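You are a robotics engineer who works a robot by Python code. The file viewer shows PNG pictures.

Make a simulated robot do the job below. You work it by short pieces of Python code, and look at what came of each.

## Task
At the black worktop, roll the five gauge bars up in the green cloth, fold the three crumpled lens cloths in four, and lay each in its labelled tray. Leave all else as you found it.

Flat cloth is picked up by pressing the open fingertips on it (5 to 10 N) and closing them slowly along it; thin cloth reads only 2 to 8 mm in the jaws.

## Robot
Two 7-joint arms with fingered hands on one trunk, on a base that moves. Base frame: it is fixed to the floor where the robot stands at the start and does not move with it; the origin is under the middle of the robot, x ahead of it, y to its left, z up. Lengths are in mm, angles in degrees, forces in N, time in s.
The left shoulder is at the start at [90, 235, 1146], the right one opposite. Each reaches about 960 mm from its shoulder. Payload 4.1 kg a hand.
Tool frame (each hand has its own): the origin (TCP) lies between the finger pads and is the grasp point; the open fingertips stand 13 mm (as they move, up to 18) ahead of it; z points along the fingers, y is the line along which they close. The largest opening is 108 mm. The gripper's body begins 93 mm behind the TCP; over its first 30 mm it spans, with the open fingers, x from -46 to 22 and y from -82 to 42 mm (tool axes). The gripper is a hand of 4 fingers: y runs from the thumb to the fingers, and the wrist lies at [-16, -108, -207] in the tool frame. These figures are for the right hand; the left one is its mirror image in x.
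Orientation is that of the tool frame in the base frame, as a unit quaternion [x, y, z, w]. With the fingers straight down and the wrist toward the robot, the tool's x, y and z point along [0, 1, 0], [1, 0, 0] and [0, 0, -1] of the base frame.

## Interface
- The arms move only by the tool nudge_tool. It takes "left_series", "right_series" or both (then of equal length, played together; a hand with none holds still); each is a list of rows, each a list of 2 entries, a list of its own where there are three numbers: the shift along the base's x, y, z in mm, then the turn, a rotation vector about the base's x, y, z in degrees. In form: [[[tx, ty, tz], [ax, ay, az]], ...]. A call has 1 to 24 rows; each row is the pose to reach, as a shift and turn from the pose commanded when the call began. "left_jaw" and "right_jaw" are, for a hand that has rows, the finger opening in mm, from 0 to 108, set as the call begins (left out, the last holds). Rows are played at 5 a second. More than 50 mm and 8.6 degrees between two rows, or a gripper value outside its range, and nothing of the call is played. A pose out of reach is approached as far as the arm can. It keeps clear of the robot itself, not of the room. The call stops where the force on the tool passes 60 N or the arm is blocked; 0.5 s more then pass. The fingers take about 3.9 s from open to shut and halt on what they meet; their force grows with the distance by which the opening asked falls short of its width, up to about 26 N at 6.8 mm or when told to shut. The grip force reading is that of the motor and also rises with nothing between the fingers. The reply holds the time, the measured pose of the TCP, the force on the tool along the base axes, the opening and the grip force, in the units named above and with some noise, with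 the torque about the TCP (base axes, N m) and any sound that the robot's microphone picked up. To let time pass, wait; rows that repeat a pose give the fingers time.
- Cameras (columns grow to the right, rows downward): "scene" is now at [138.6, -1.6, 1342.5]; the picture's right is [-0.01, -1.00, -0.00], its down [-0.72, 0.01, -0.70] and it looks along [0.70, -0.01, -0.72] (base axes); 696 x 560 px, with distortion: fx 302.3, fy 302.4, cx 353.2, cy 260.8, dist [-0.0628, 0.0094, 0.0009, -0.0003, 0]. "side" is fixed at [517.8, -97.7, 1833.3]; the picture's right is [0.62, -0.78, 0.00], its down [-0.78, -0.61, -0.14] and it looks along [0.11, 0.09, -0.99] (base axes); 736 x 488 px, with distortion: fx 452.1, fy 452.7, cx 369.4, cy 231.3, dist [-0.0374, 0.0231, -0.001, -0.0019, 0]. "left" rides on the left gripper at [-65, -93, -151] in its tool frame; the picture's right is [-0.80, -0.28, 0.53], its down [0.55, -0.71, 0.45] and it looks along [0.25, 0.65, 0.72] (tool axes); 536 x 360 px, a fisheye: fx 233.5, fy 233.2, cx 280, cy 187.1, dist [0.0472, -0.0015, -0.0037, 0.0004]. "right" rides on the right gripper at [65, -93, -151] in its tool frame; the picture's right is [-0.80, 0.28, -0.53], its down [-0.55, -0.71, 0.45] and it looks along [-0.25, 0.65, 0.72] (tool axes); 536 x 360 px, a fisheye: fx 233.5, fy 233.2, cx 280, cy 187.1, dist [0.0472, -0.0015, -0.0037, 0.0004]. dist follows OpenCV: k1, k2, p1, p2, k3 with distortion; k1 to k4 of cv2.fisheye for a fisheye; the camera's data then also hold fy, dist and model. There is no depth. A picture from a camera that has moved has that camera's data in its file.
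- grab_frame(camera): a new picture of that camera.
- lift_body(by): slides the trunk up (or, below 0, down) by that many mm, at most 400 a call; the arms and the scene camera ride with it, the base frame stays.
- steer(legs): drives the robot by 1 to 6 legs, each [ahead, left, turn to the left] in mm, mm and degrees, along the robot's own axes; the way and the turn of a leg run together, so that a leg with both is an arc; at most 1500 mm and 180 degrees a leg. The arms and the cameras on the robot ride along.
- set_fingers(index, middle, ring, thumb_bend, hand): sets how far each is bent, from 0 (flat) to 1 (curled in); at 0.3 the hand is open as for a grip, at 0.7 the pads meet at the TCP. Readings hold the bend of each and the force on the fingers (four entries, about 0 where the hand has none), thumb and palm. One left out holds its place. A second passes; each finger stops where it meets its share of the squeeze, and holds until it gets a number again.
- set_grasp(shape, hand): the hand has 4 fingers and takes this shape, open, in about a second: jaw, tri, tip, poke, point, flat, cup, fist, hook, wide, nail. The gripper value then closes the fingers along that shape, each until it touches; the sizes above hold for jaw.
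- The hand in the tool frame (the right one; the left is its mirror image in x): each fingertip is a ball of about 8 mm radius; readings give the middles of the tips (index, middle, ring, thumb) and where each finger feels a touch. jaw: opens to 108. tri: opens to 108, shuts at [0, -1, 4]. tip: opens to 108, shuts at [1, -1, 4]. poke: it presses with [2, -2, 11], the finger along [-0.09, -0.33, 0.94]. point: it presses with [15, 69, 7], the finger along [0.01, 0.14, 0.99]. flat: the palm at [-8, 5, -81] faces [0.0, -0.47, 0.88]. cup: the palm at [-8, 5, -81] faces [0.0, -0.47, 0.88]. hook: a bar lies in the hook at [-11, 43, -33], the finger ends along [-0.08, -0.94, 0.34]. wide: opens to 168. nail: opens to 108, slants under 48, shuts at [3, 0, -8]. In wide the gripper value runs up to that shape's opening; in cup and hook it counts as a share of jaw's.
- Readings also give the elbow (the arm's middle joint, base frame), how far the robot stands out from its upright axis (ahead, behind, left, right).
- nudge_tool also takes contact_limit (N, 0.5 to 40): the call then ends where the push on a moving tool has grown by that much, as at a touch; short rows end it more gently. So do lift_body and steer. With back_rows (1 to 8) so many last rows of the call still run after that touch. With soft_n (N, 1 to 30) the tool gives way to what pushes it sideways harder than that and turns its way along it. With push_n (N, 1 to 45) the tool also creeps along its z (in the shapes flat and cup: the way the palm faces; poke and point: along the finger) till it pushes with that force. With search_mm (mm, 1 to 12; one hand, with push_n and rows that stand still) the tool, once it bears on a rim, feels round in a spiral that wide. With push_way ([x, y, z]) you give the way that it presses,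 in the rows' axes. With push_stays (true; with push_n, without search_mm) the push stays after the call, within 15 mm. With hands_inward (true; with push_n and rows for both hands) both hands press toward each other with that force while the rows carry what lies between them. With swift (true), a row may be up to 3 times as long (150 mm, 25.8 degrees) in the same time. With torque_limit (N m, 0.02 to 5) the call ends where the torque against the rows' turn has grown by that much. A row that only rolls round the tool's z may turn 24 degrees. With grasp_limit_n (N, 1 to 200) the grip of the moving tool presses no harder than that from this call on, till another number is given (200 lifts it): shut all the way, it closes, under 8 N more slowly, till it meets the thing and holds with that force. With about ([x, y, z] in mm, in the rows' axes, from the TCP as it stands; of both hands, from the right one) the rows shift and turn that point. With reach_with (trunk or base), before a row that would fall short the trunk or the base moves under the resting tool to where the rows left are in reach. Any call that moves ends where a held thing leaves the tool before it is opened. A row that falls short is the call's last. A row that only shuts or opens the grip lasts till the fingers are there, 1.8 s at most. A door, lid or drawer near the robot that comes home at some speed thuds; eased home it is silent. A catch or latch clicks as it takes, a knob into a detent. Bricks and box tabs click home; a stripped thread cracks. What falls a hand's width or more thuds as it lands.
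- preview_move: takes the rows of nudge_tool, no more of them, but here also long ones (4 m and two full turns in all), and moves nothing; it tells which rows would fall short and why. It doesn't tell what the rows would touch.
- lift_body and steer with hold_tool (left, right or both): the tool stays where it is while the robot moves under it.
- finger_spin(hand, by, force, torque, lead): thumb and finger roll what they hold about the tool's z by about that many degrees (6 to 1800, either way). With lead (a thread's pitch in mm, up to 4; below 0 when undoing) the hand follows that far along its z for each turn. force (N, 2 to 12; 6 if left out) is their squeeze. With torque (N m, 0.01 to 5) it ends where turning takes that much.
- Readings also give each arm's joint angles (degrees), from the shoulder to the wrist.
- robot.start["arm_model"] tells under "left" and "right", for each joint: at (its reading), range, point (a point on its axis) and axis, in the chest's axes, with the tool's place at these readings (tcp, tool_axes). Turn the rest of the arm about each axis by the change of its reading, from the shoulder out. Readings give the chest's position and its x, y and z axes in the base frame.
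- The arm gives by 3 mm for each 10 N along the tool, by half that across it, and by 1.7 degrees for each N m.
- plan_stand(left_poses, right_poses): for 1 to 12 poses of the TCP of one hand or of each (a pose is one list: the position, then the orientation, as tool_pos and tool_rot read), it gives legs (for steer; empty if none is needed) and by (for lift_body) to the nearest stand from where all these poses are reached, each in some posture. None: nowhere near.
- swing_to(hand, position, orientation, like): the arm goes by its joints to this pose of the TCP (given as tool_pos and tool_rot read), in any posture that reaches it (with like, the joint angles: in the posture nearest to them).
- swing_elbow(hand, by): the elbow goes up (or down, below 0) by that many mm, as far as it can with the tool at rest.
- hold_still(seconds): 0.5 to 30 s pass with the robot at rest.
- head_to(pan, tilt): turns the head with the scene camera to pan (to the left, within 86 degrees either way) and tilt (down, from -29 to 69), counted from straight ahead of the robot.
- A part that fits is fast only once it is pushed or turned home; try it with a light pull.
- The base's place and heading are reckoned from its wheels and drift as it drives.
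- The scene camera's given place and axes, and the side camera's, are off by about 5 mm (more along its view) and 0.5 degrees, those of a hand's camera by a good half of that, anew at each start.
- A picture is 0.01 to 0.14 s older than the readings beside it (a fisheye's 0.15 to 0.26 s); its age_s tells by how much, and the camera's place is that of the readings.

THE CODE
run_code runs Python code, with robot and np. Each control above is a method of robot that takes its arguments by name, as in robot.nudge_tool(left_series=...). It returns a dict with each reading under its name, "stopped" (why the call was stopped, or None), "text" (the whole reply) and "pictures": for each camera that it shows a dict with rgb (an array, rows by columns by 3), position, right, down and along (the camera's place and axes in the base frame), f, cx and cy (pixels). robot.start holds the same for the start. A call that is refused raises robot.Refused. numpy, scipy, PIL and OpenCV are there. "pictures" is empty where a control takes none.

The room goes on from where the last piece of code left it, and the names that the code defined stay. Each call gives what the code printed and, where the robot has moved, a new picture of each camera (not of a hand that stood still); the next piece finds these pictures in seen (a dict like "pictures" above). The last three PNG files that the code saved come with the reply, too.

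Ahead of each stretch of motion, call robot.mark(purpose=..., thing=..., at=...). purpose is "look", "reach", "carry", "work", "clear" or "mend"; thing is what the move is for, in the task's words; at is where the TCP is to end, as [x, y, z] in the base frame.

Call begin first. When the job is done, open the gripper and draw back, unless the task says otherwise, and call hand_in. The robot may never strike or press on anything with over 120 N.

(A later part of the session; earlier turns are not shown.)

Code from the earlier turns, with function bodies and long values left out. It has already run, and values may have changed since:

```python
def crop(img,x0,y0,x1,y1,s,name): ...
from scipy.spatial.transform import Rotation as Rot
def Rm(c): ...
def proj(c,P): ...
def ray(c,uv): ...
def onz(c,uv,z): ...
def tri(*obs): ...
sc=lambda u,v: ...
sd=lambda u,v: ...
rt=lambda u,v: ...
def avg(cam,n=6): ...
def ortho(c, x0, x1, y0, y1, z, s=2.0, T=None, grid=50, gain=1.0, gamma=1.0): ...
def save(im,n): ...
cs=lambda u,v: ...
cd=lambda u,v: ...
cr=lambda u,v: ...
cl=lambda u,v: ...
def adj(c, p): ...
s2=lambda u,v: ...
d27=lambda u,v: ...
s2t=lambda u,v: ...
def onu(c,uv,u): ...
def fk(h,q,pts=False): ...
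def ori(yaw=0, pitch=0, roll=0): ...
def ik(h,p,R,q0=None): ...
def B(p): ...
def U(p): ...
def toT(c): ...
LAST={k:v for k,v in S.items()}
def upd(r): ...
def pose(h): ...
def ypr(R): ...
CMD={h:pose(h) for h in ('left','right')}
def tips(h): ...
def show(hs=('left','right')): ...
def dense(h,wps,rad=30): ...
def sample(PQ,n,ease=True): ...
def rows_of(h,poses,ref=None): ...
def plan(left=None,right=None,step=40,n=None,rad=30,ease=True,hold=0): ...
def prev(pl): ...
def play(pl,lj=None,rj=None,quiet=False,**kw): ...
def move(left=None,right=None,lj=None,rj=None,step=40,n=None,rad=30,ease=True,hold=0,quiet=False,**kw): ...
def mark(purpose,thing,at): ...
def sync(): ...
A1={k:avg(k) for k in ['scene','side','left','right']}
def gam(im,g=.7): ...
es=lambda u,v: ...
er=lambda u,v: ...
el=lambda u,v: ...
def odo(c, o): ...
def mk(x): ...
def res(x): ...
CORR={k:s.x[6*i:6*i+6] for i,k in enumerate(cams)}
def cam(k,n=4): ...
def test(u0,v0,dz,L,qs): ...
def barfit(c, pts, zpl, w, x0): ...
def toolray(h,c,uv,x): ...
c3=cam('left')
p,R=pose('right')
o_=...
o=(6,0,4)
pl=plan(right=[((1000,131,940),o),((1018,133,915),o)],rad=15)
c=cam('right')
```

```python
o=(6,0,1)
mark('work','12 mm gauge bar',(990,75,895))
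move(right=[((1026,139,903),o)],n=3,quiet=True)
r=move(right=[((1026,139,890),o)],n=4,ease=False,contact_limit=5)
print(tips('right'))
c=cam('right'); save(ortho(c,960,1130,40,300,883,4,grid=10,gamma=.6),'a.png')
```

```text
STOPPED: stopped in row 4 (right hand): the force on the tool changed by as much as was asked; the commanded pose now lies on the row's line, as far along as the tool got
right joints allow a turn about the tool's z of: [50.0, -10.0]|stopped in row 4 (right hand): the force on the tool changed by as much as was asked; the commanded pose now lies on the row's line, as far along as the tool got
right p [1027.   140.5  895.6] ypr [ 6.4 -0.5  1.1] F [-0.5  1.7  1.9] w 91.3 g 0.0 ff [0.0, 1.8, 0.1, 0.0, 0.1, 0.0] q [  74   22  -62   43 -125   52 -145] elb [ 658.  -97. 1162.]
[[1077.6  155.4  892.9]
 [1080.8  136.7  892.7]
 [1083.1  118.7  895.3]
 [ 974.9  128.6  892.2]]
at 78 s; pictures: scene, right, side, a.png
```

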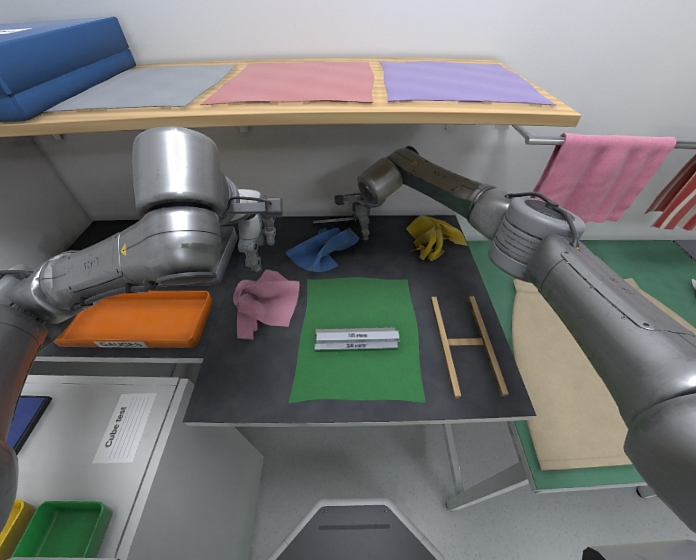

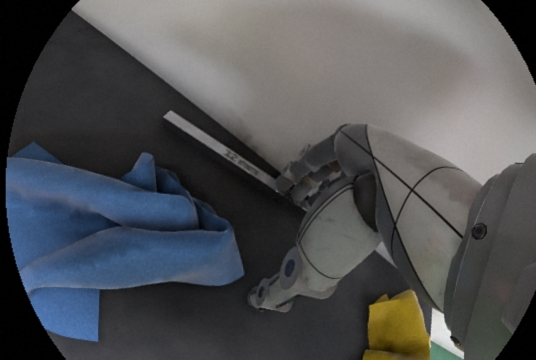

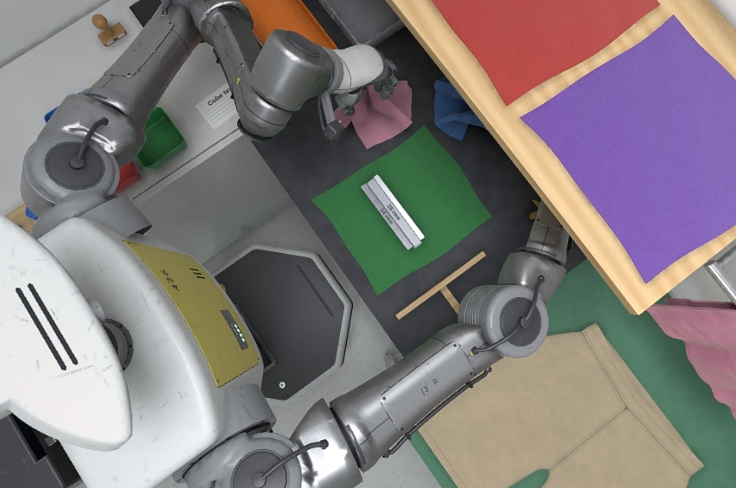

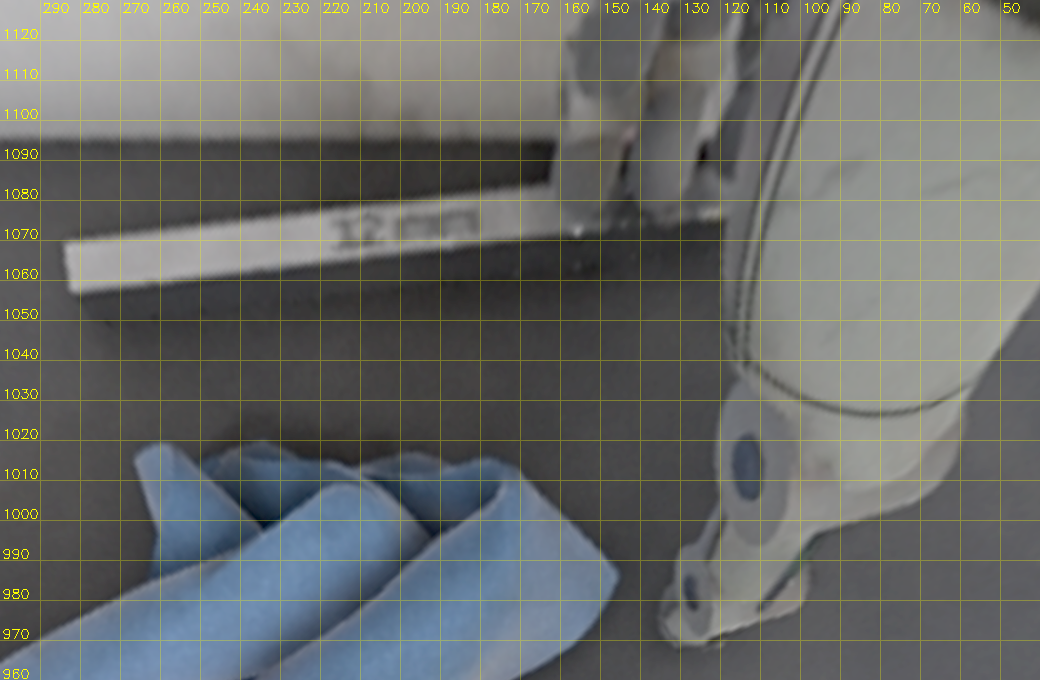

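```python
p=CMD['right'][0]
pl={'right':[(p,ori(*o))]*3+plan(right=[(p+[-38,-66,0],(3,0,1))],n=10)['right']}
r=play(pl,push_n=6)
print(tips('right'))
c=cam('right'); save(ortho(c,960,1130,0,260,883.5,4,grid=10,gamma=.6),'a.png')
```

```text
right joints allow a turn about the tool's z of: [70.0, -20.0]
right p [988.3  76.8 882.9] ypr [ 3.3 -0.2  1. ] F [2.3 6.5 4.9] w 91.6 g 0.1 ff [0.1, 5.7, 0.1, 0.0, 0.0, 0.0] q [  69   34  -65   61 -128   55 -135] elb [ 642. -177. 1157.]
[[1039.6   88.9  880. ]
 [1044.    71.3  880.1]
 [1043.1   52.   882.4]
 [ 935.7   67.7  879.8]]
at 81 s; pictures: scene, right, side, a.png
```

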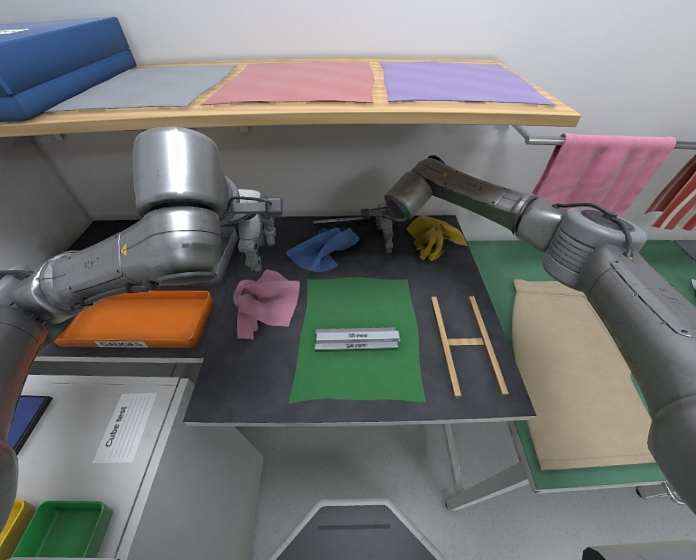

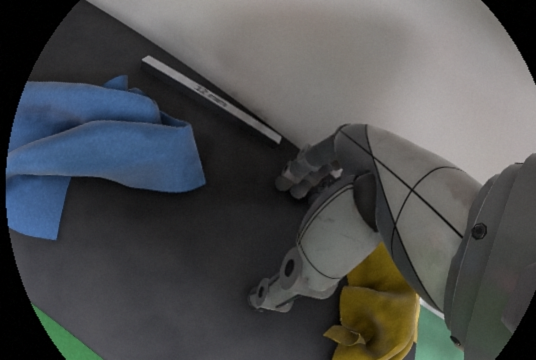

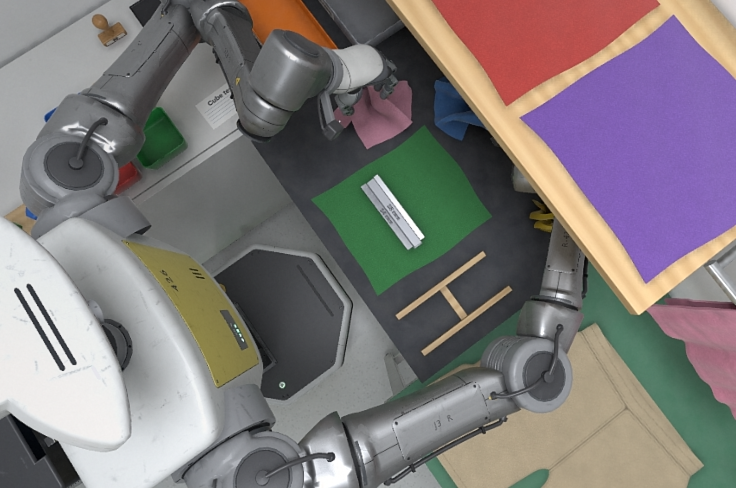

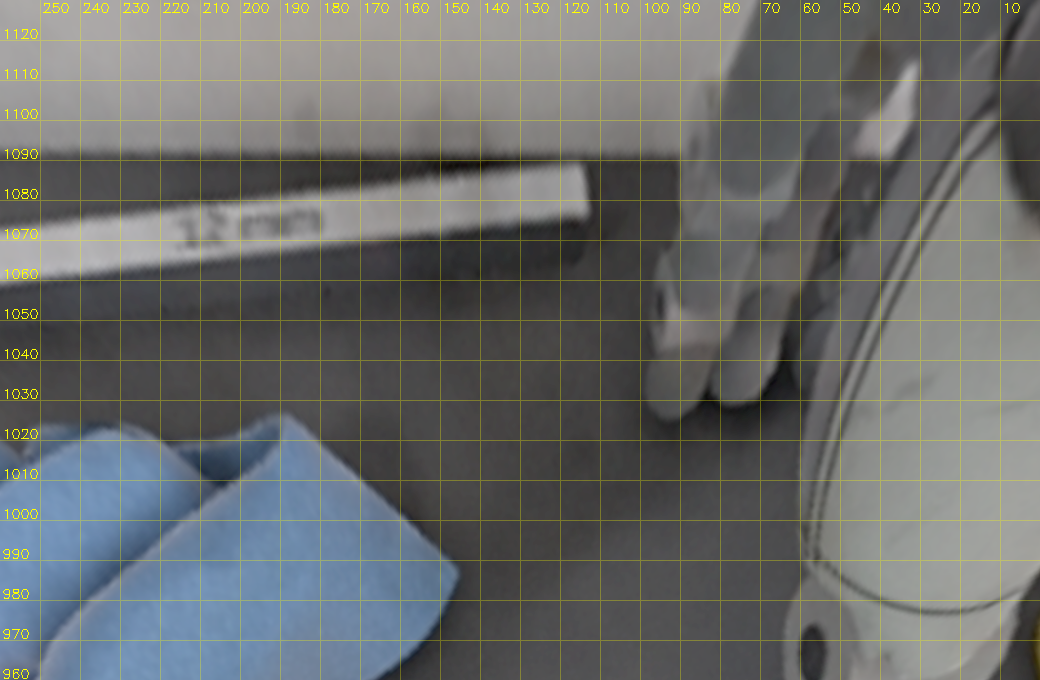

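```python
o=(3,-3,1)
pT=np.array([1089,193,882.])-ori(*o)@np.array([-10,62,4.]); print(pT)
mark('mend','12 mm gauge bar',pT)
p=CMD['right'][0]
pl=plan(right=[(p+[0,5,45],(3,0,1)),(pT+[-6,-10,50],o),(pT+[-1,0,32],o)],rad=15); prev(pl)
play(pl,rj=108)
r=upd(robot.set_fingers(hand='right',index=.3,middle=.3,ring=.3,thumb_bend=0.0)); print(LAST['right_fingertips'],tips('right'))
c=cam('right'); save(ortho(c,900,1130,60,320,884,4,grid=10,gamma=.6),'a.png')
```

```text
[1026.4  199.7  882.9]
preview: every row is in reach
right fingertips at the last pose, as now bent (base frame): [[1096.0, -95.0, 910.0], [1095.0, -113.0, 911.0], [1088.0, -131.0, 913.0], [991.0, -85.0, 906.0]]
right joints allow a turn about the tool's z of: [30.0, -20.0]
right p [1024.4  197.3  911.4] ypr [ 2.5 -2.1  0.8] F [0.2 1.1 1. ] w 103.0 g 0.0 ff [0.1, 0.1, 0.0, 0.0, 0.1, 0.0] q [  78   16  -66   40 -129   54 -135] elb [ 663.  -49. 1178.]
[[8.2, 56.7, 5.0], [-10.1, 60.8, 4.7], [-28.2, 61.9, 0.7], [-9.1, -82.3, -7.1]] [[1081.5  208.4  908.5]
 [1086.4  190.3  908.7]
 [1088.2  172.2  912.5]
 [ 943.1  184.8  915. ]]
at 84 s; pictures: scene, right, side, a.png
```

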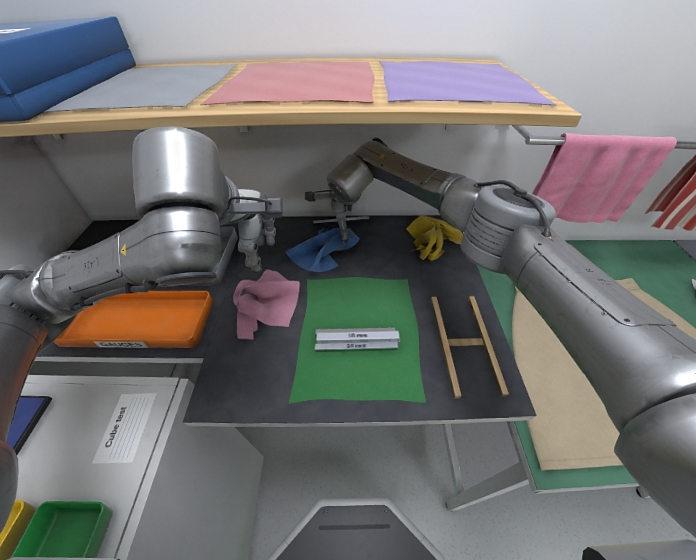

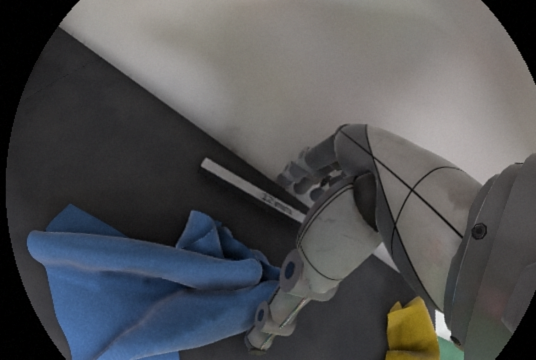

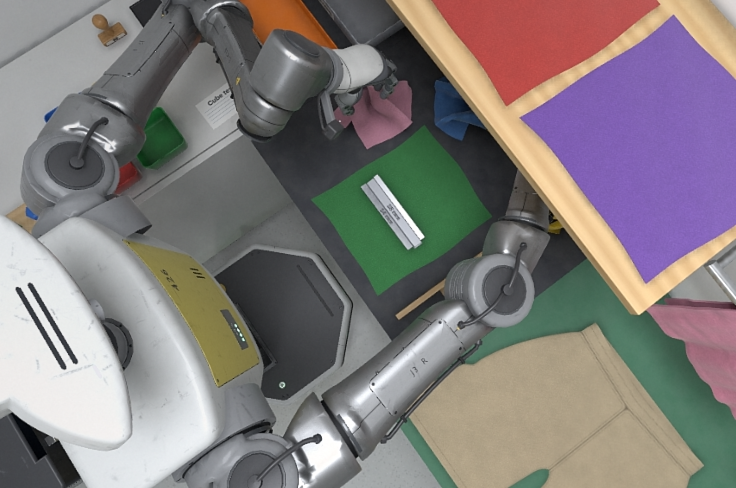

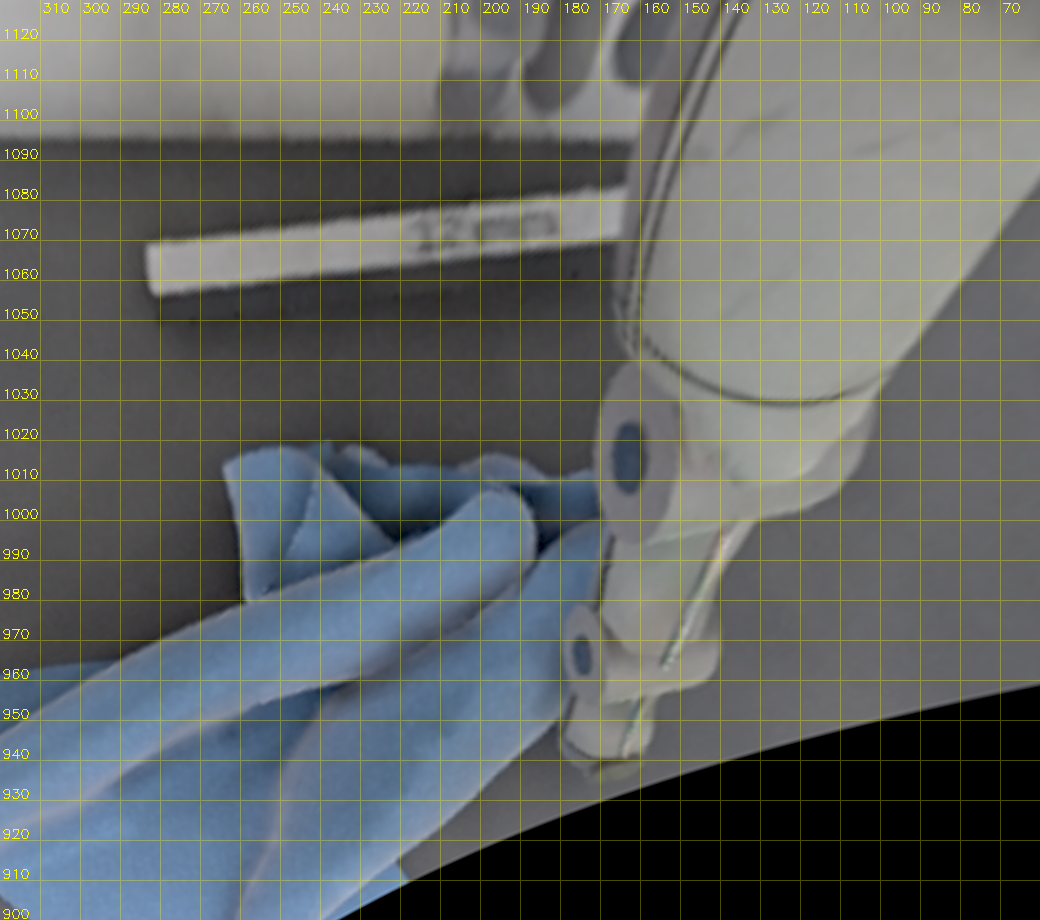

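```python
sync(); p,R=CMD['right']
r=move(right=[(p+[3.5,1,-9],R),(p+[3.5,1,-26.5],R)],n=7,rad=0,ease=False,contact_limit=7)
print(tips('right'))
if not r['stopped']:
    mark('work','12 mm gauge bar',p+[-28,0,-26.5])
    r=move(right=[(p+[-27,0,-26.5],R)],n=7)
    print(tips('right'))
c=cam('right'); save(ortho(c,900,1130,60,320,884,4,grid=10,gamma=.6),'a.png')
```

```text
right joints allow a turn about the tool's z of: [30.0, -20.0]
right p [1028.2  197.6  885.1] ypr [ 2.5 -2.2  0.7] F [ 0.3  2.5 -0.2] w 127.3 g 0.1 ff [0.0, 0.0, 0.0, 0.0, 0.1, 0.0] q [  77   14  -66   36 -129   51 -137] elb [ 660.  -37. 1165.]
[[1088.1  207.9  883.8]
 [1089.5  190.3  882.6]
 [1091.3  172.2  886.4]
 [ 947.7  184.4  888.6]]
right joints allow a turn about the tool's z of: [50.0, -20.0]
right p [997.8 197.5 889. ] ypr [ 2.5 -3.   0.8] F [2.7 1.3 7.9] w 128.7 g 4.1 ff [1.4, 6.1, 0.0, 0.0, 0.1, 0.0] q [  75   19  -67   50 -134   56 -127] elb [ 660.  -73. 1162.]
[[1058.1  209.   888.3]
 [1059.4  190.   888.8]
 [1060.9  172.   892. ]
 [ 917.2  184.3  891.3]]
at 89 s; pictures: scene, right, side, a.png
```

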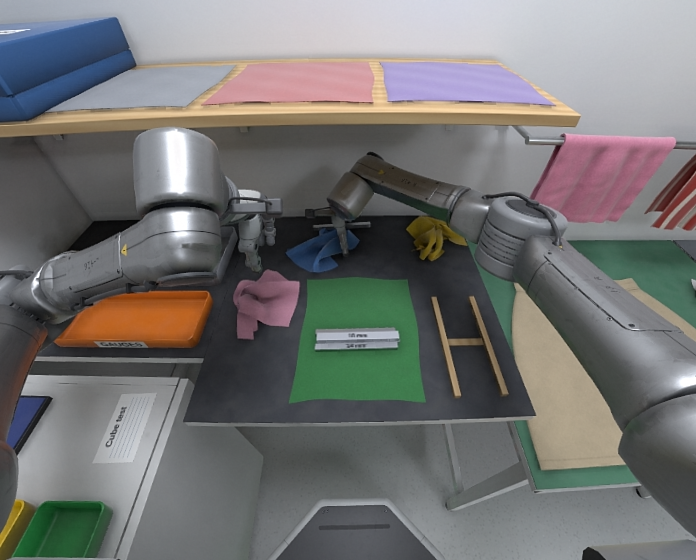

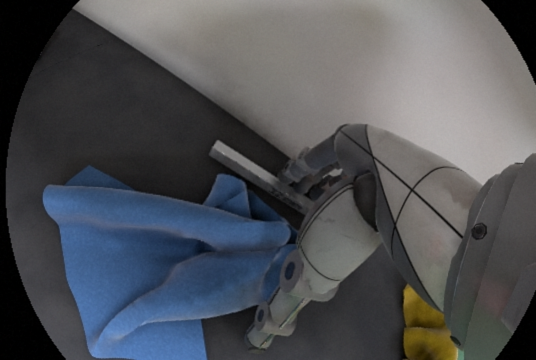

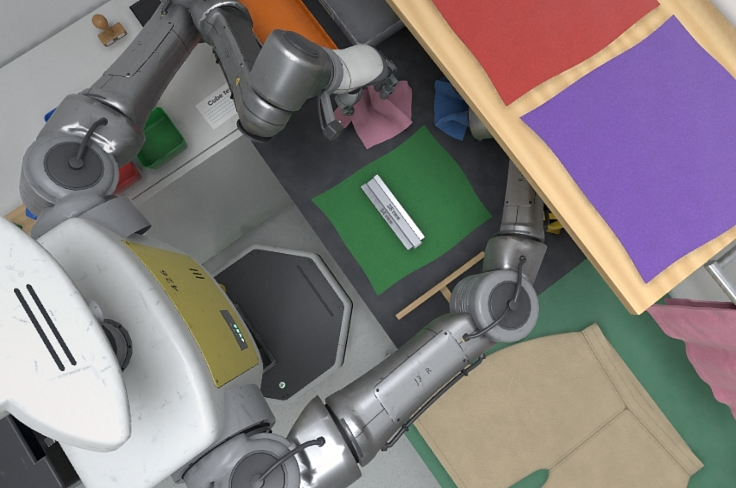

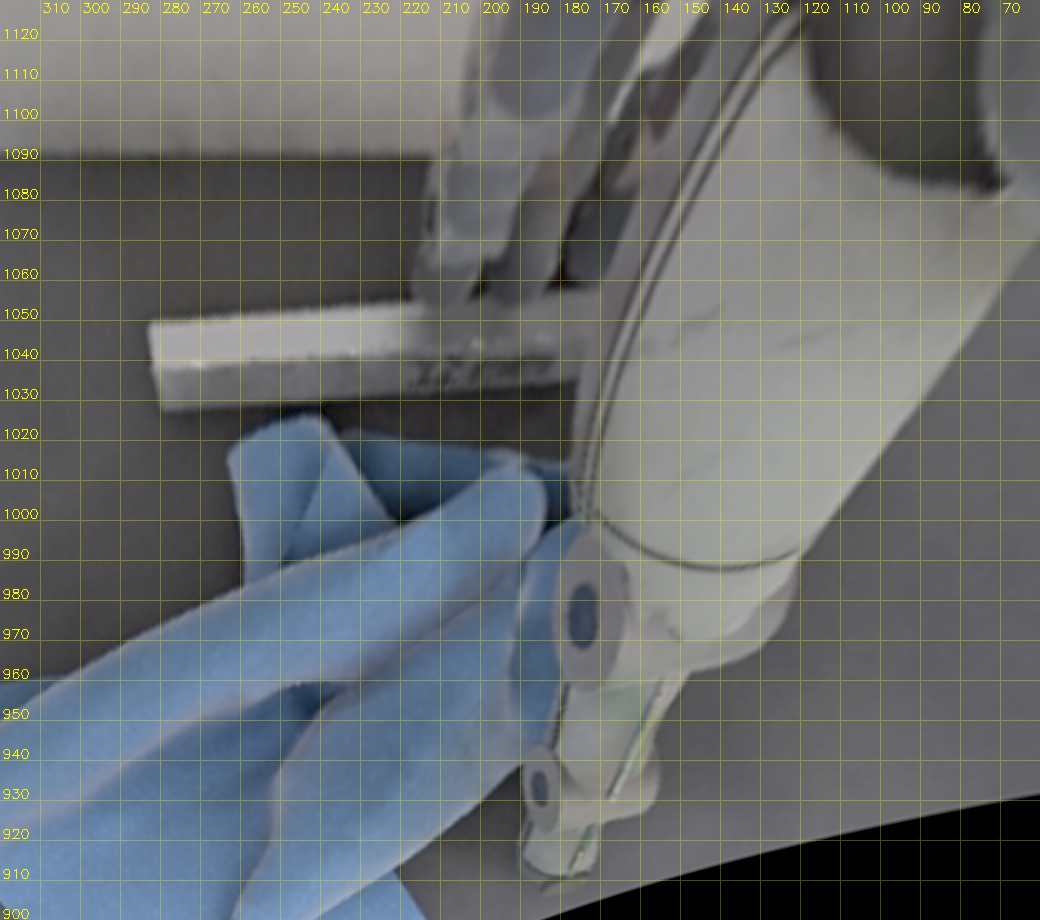

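```python
p,R=CMD['right']; o=(3.3,0,3)
mark('reach','12 mm gauge bar',(1045,198,885))
move(right=[(p+[3,0,14],R),(p+[4,0,42],o)],n=5,rad=5,quiet=True)
pl=plan(right=[((1044,198,925),o),((1045,198,915),o)],n=16,rad=8)
play(pl,rj=24)
c=cam('right'); save(ortho(c,960,1130,60,320,884,4,grid=10,gamma=.6),'a.png'); print(tips('right'))
```

```text
right joints allow a turn about the tool's z of: [20.0, -10.0]
right p [1044.7  197.4  914.9] ypr [ 3.5 -0.1  3.1] F [0.4 0.3 1.2] w 23.2 g 0.1 ff [0.0, 0.1, 0.0, 0.0, 0.1, 0.1] q [  79   12  -61   27 -123   51 -147] elb [ 661.  -22. 1180.]
[[1063.3  207.6  910.2]
 [1064.3  189.1  910.2]
 [1067.2  170.4  913.4]
 [1024.2  194.4  911.4]]
at 95 s; pictures: scene, right, side, a.png
```

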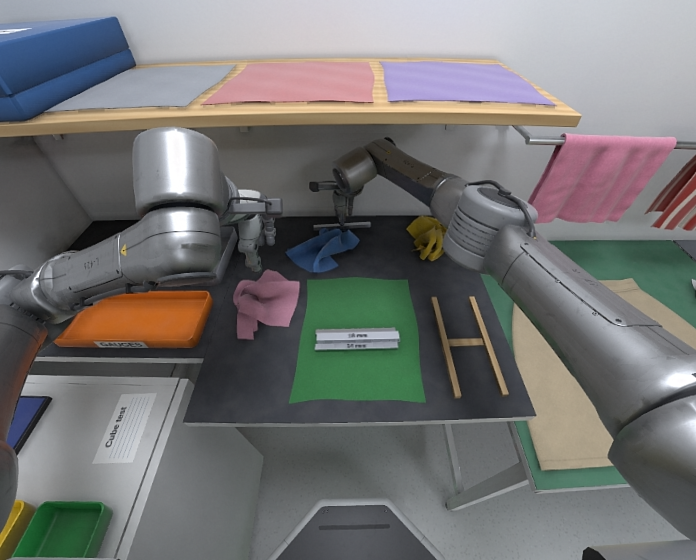

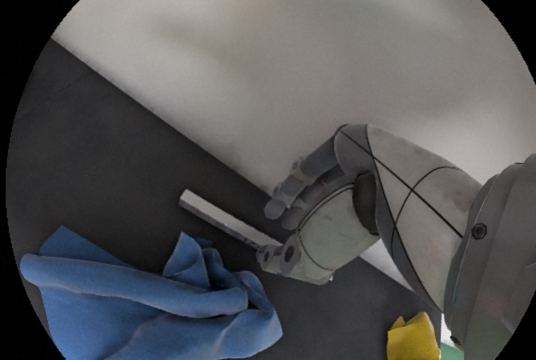

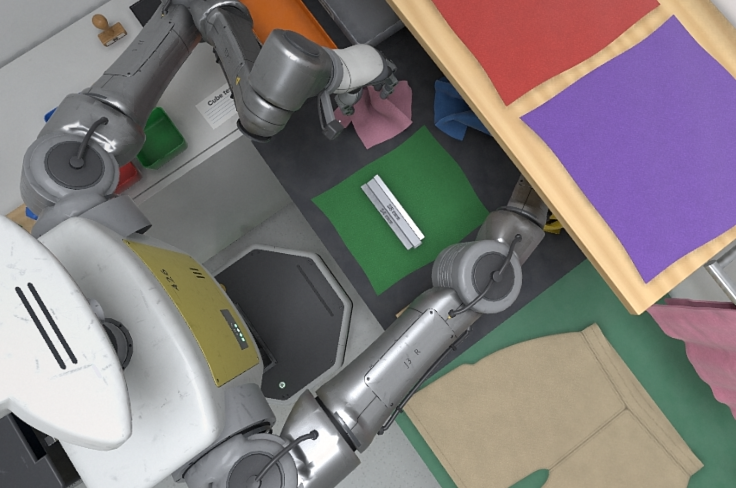

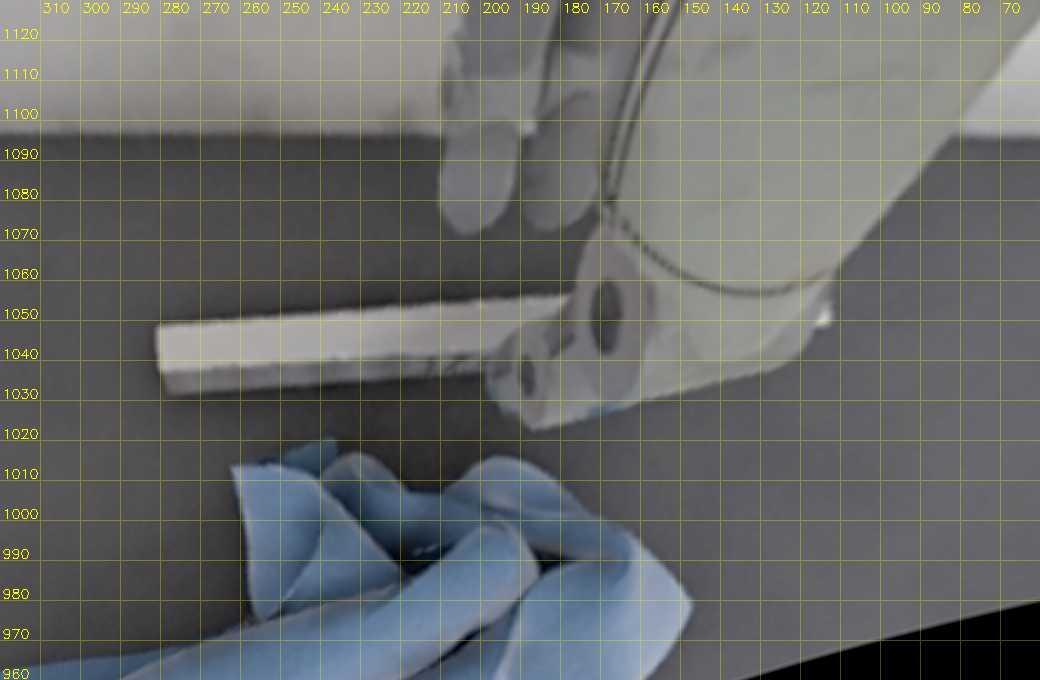

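```python
o=(4.2,0,4)
move(right=[((1049.5,197,900),o),((1049.8,197,885.3),o)],n=5,rad=0,rj=20)
move(right=[CMD['right']],n=1,rj=0,hold=6,grasp_limit_n=12)
print(LAST.get('right_touch'))
mark('carry','12 mm gauge bar',(670,159,910))
pl=plan(right=[((1048,196,935),o),((700,160,945),(4,0,4)),((670,159,922),(4,0,4))],rad=18); 
play({'right':pl['right'][:3]})
c=cam('right'); save(c['rgb'],'a.png')
```

```text
right joints allow a turn about the tool's z of: [10.0, -10.0]
right p [1049.2  196.1  885.2] ypr [4.2 0.  4.2] F [0.1 2.3 0.3] w 20.2 g 0.1 ff [0.0, 0.0, 0.0, 0.0, 0.0, 0.0] q [  78    9  -59   19 -121   46 -154] elb [ 656.   -4. 1166.]
right joints allow a turn about the tool's z of: [10.0, -10.0]
right p [1049.2  196.6  885. ] ypr [4.2 0.1 4.2] F [0.  1.8 0.4] w 9.8 g 12.2 ff [6.2, 2.4, 1.9, 0.0, 10.2, 0.0] q [  78    9  -58   19 -121   46 -154] elb [ 655.   -3. 1166.]
[[9.2, 5.9, 3.9], [-9.3, 3.8, 3.9], [-26.5, 2.6, -0.1], [0.3, -6.7, 3.6]]
right joints allow a turn about the tool's z of: [40.0, -20.0]
right p [1017.3  192.3  936.1] ypr [4.2 0.1 4.2] F [-0.5  1.5 -0.4] w 9.8 g 11.6 ff [6.1, 2.4, 1.7, 0.1, 10.1, 0.0] q [  78   20  -64   44 -124   56 -138] elb [ 665.  -73. 1186.]
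at 102 s; pictures: scene, right, side, a.png
```

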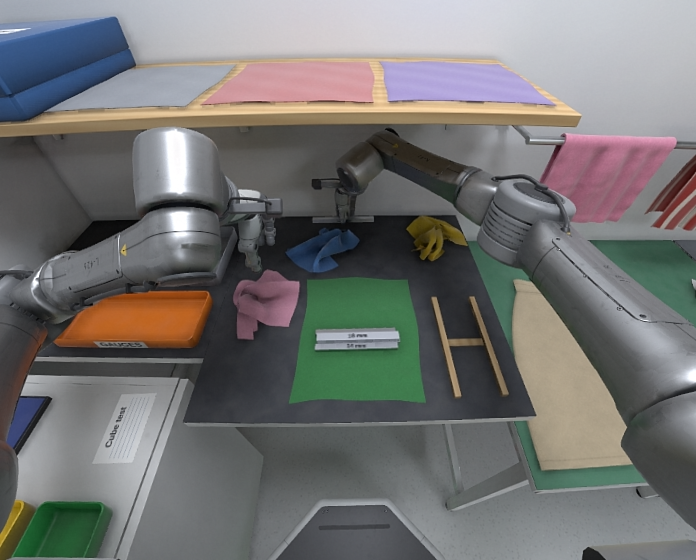

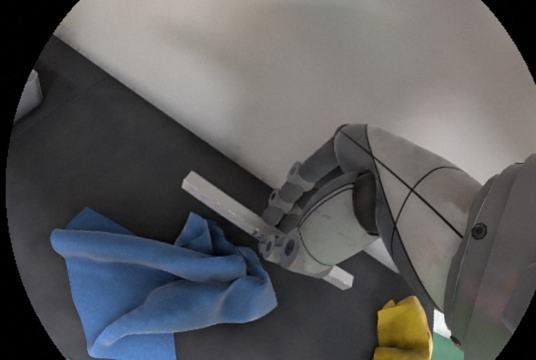

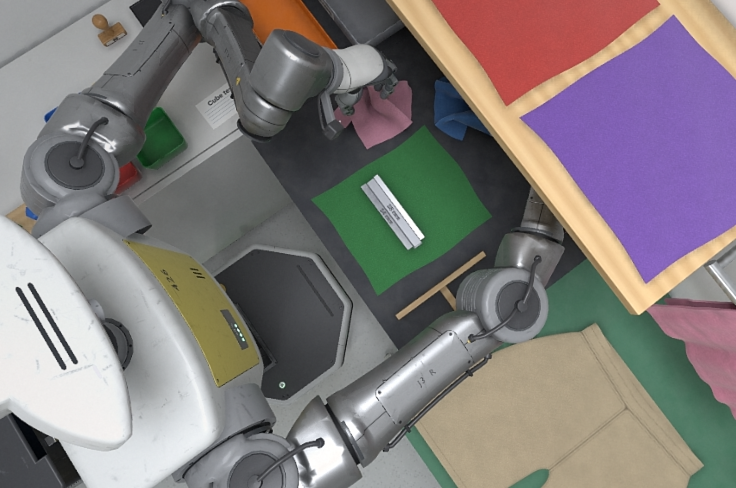

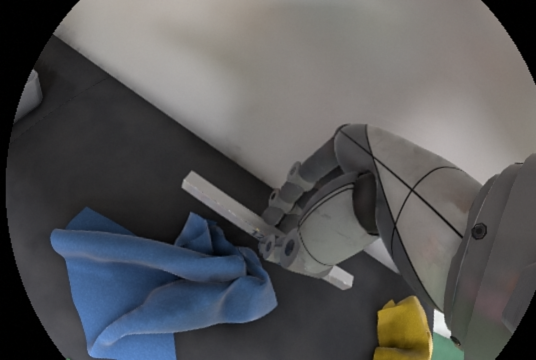

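```python
mark('carry','12 mm gauge bar',(648,160,906))
move(right=[((716,160,945),(4,-8,4))],quiet=True)
r=upd(robot.steer(legs=[[-64,0,0]])); print(r['stopped']); sync(); show()
print(U(LAST['chest position']))
cR=cam('right'); cS=cam('scene'); cL=cam('left')
save(ortho(cR,520,760,20,300,885.5,4,grid=10),'a.png')
save(ortho(cS,480,880,-180,500,872,2,grid=20),'b.png')
p,R=pose('right'); save(ortho(cR,600,720,50,280,p[2]-1,5,grid=10),'c.png')
```

```text
None
left p [ 651.9  320.5 1089.8] ypr [ 0.2  0.2 -0. ] F [-1.2 -0.2  1.6] w 48.3 g 0.0 ff [0.1, 0.1, 0.1, 0.0, 0.0, 0.0] q [  54   47  -40  144   49 -115   81] elb [ 505.  626. 1121.]
right p [651.2 159.7 945. ] ypr [ 4.1 -8.1  4.1] F [0.2 1.6 0.1] w 9.0 g 11.6 ff [6.4, 2.1, 1.9, 0.0, 10.5, 0.0] q [  69   39  -70  124 -148   91  -88] elb [ 568. -210. 1168.]
[ 134.6  168.4 1235.8]
at 107 s; pictures: scene, right, left, side, a.png, b.png, c.png
```

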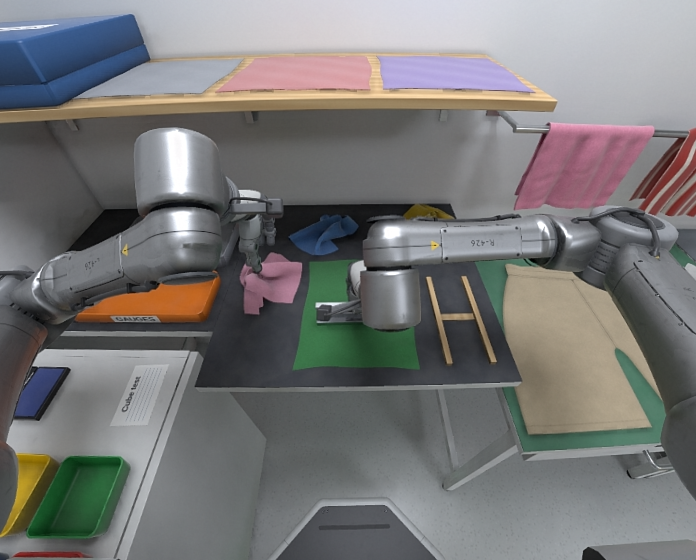

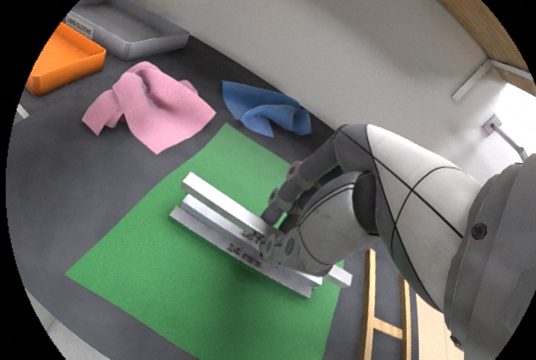

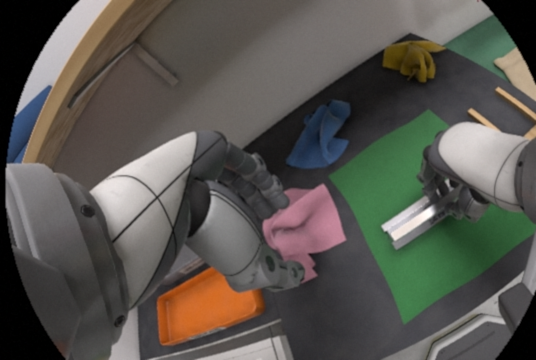

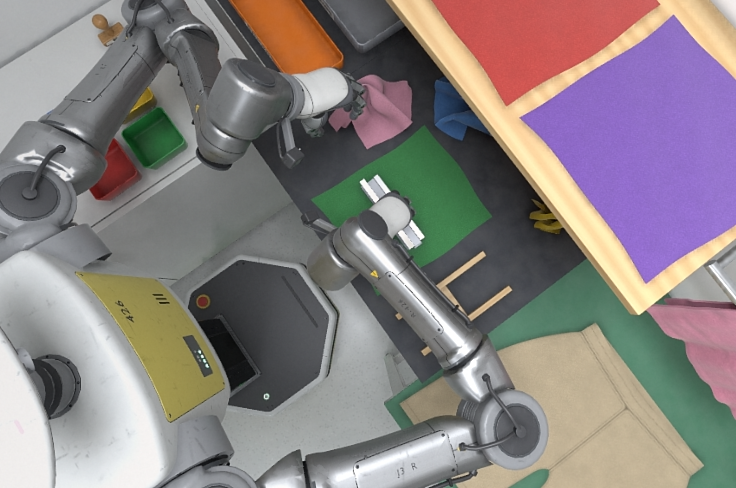

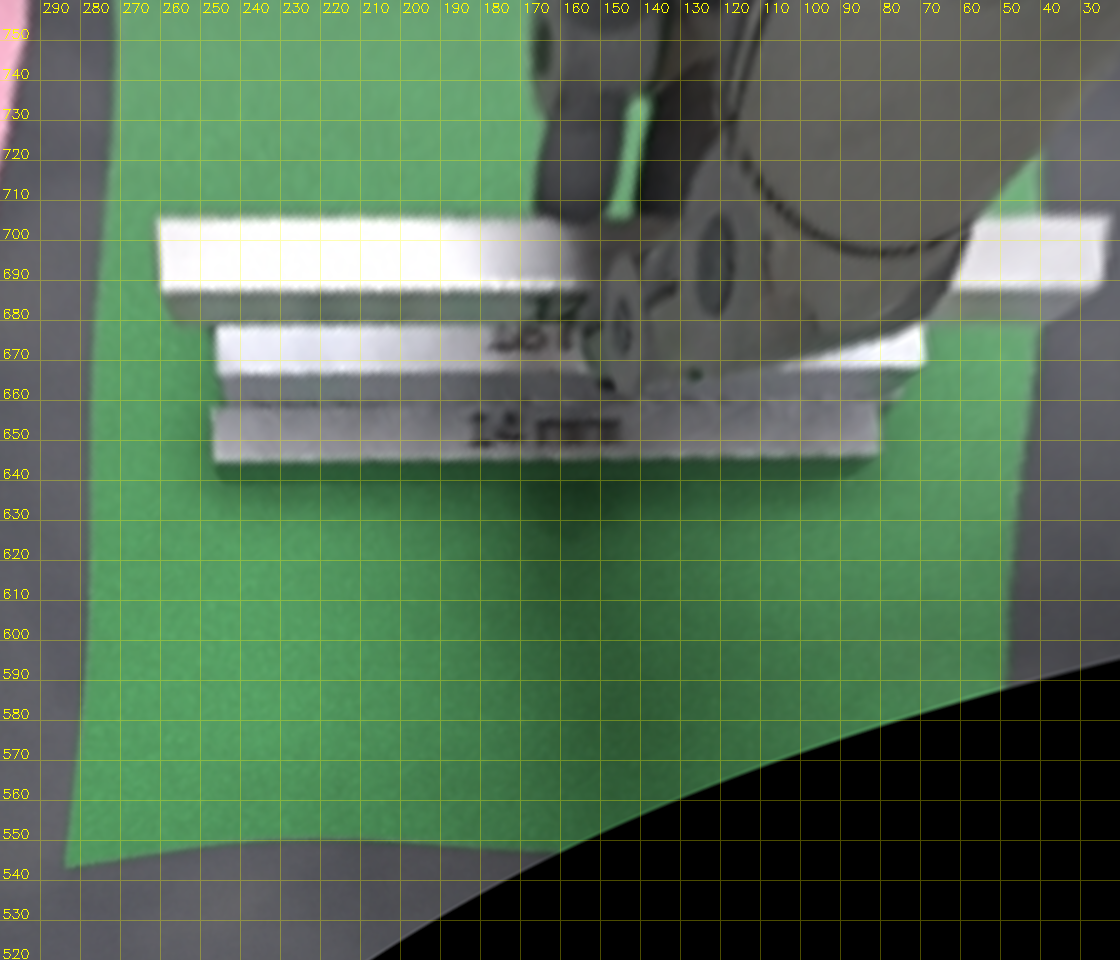

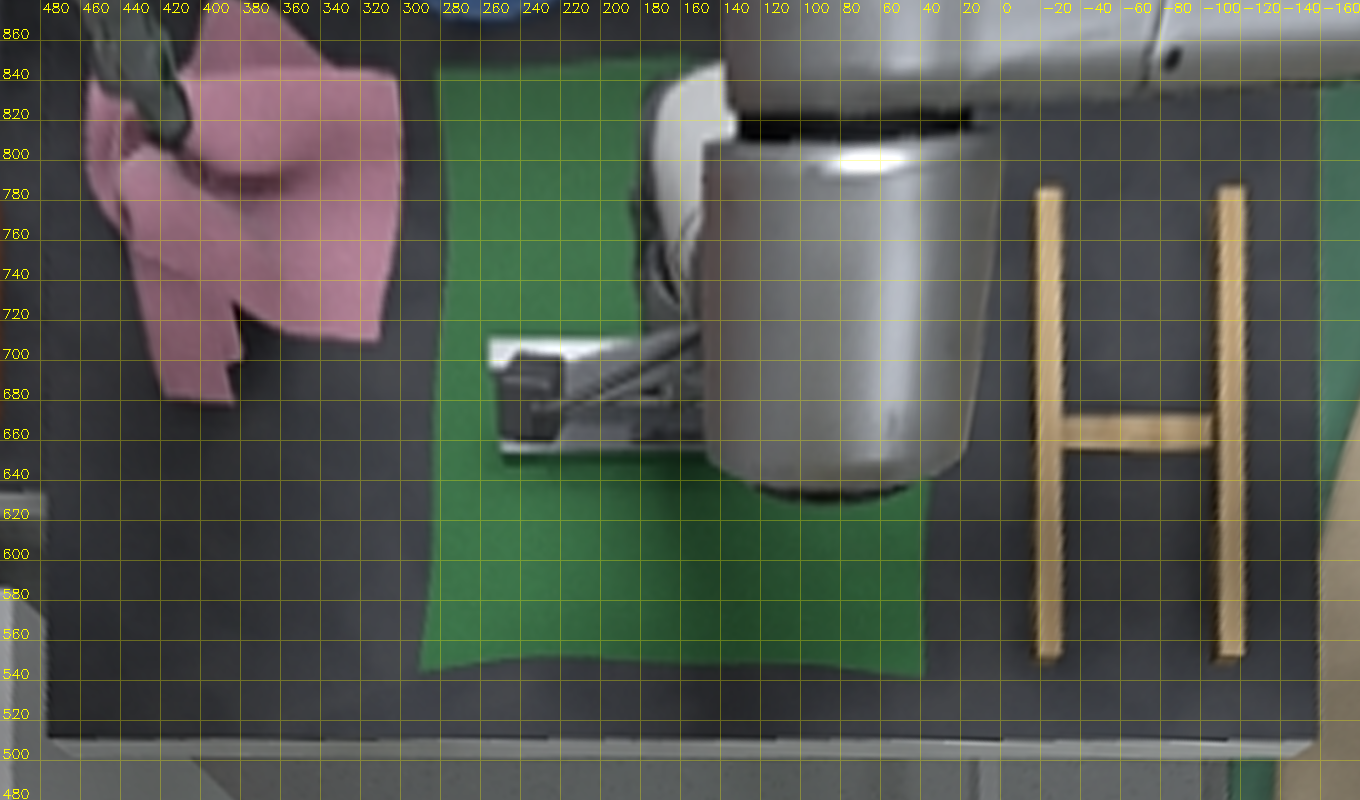

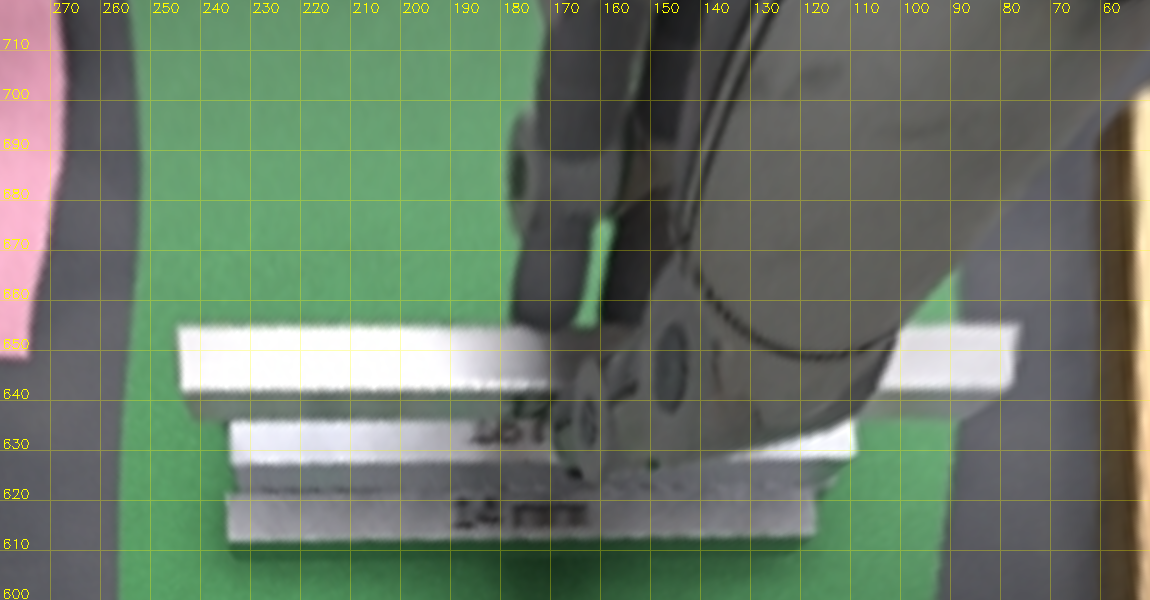

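```python
Rp=Rot.from_euler('y',-16,degrees=True).as_matrix()@CMD['right'][1]
move(right=[((648.5,161,918),Rp)],n=4,quiet=True)
r=move(right=[((648.5,161,906.3),Rp)],n=3,ease=False)
print(tips('right'))
mark('clear','12 mm gauge bar',(630,150,945))
move(right=[CMD['right']],n=1,rj=17,hold=1,quiet=True)
move(right=[((646,161,935),Rp),((620,130,950),(8,-10,2))],rad=10)
cR=cam('right'); save(ortho(cR,600,740,40,280,897.5,5,grid=10),'a.png')
cL=cam('left'); crop(cL['rgb'],360,120,536,300,6,'b.png')
```

```text
right joints allow a turn about the tool's z of: [320.0, -10.0]
right p [648.4 161.4 906.5] ypr [  4.6 -23.8   2.7] F [-0.2  1.2 -0.3] w 9.0 g 12.0 ff [6.4, 2.0, 1.8, 0.0, 10.5, 0.0] q [  86   30 -102  127 -164   96  -57] elb [ 602. -122. 1242.]
[[659.3 171.3 906.9]
 [660.  152.2 906. ]
 [659.1 135.6 909. ]
 [637.9 161.1 898.6]]
right joints allow a turn about the tool's z of: [330.0, -160.0]
right p [620.  130.6 950.3] ypr [  7.9 -10.3   2.2] F [ 0.4  2.4 -0.9] w 16.5 g 0.0 ff [0.0, 0.1, 0.0, 0.0, 0.1, 0.0] q [  93   41  -97  132 -145   82  -64] elb [ 586. -178. 1310.]
at 112 s; pictures: scene, right, side, a.png, b.png
```

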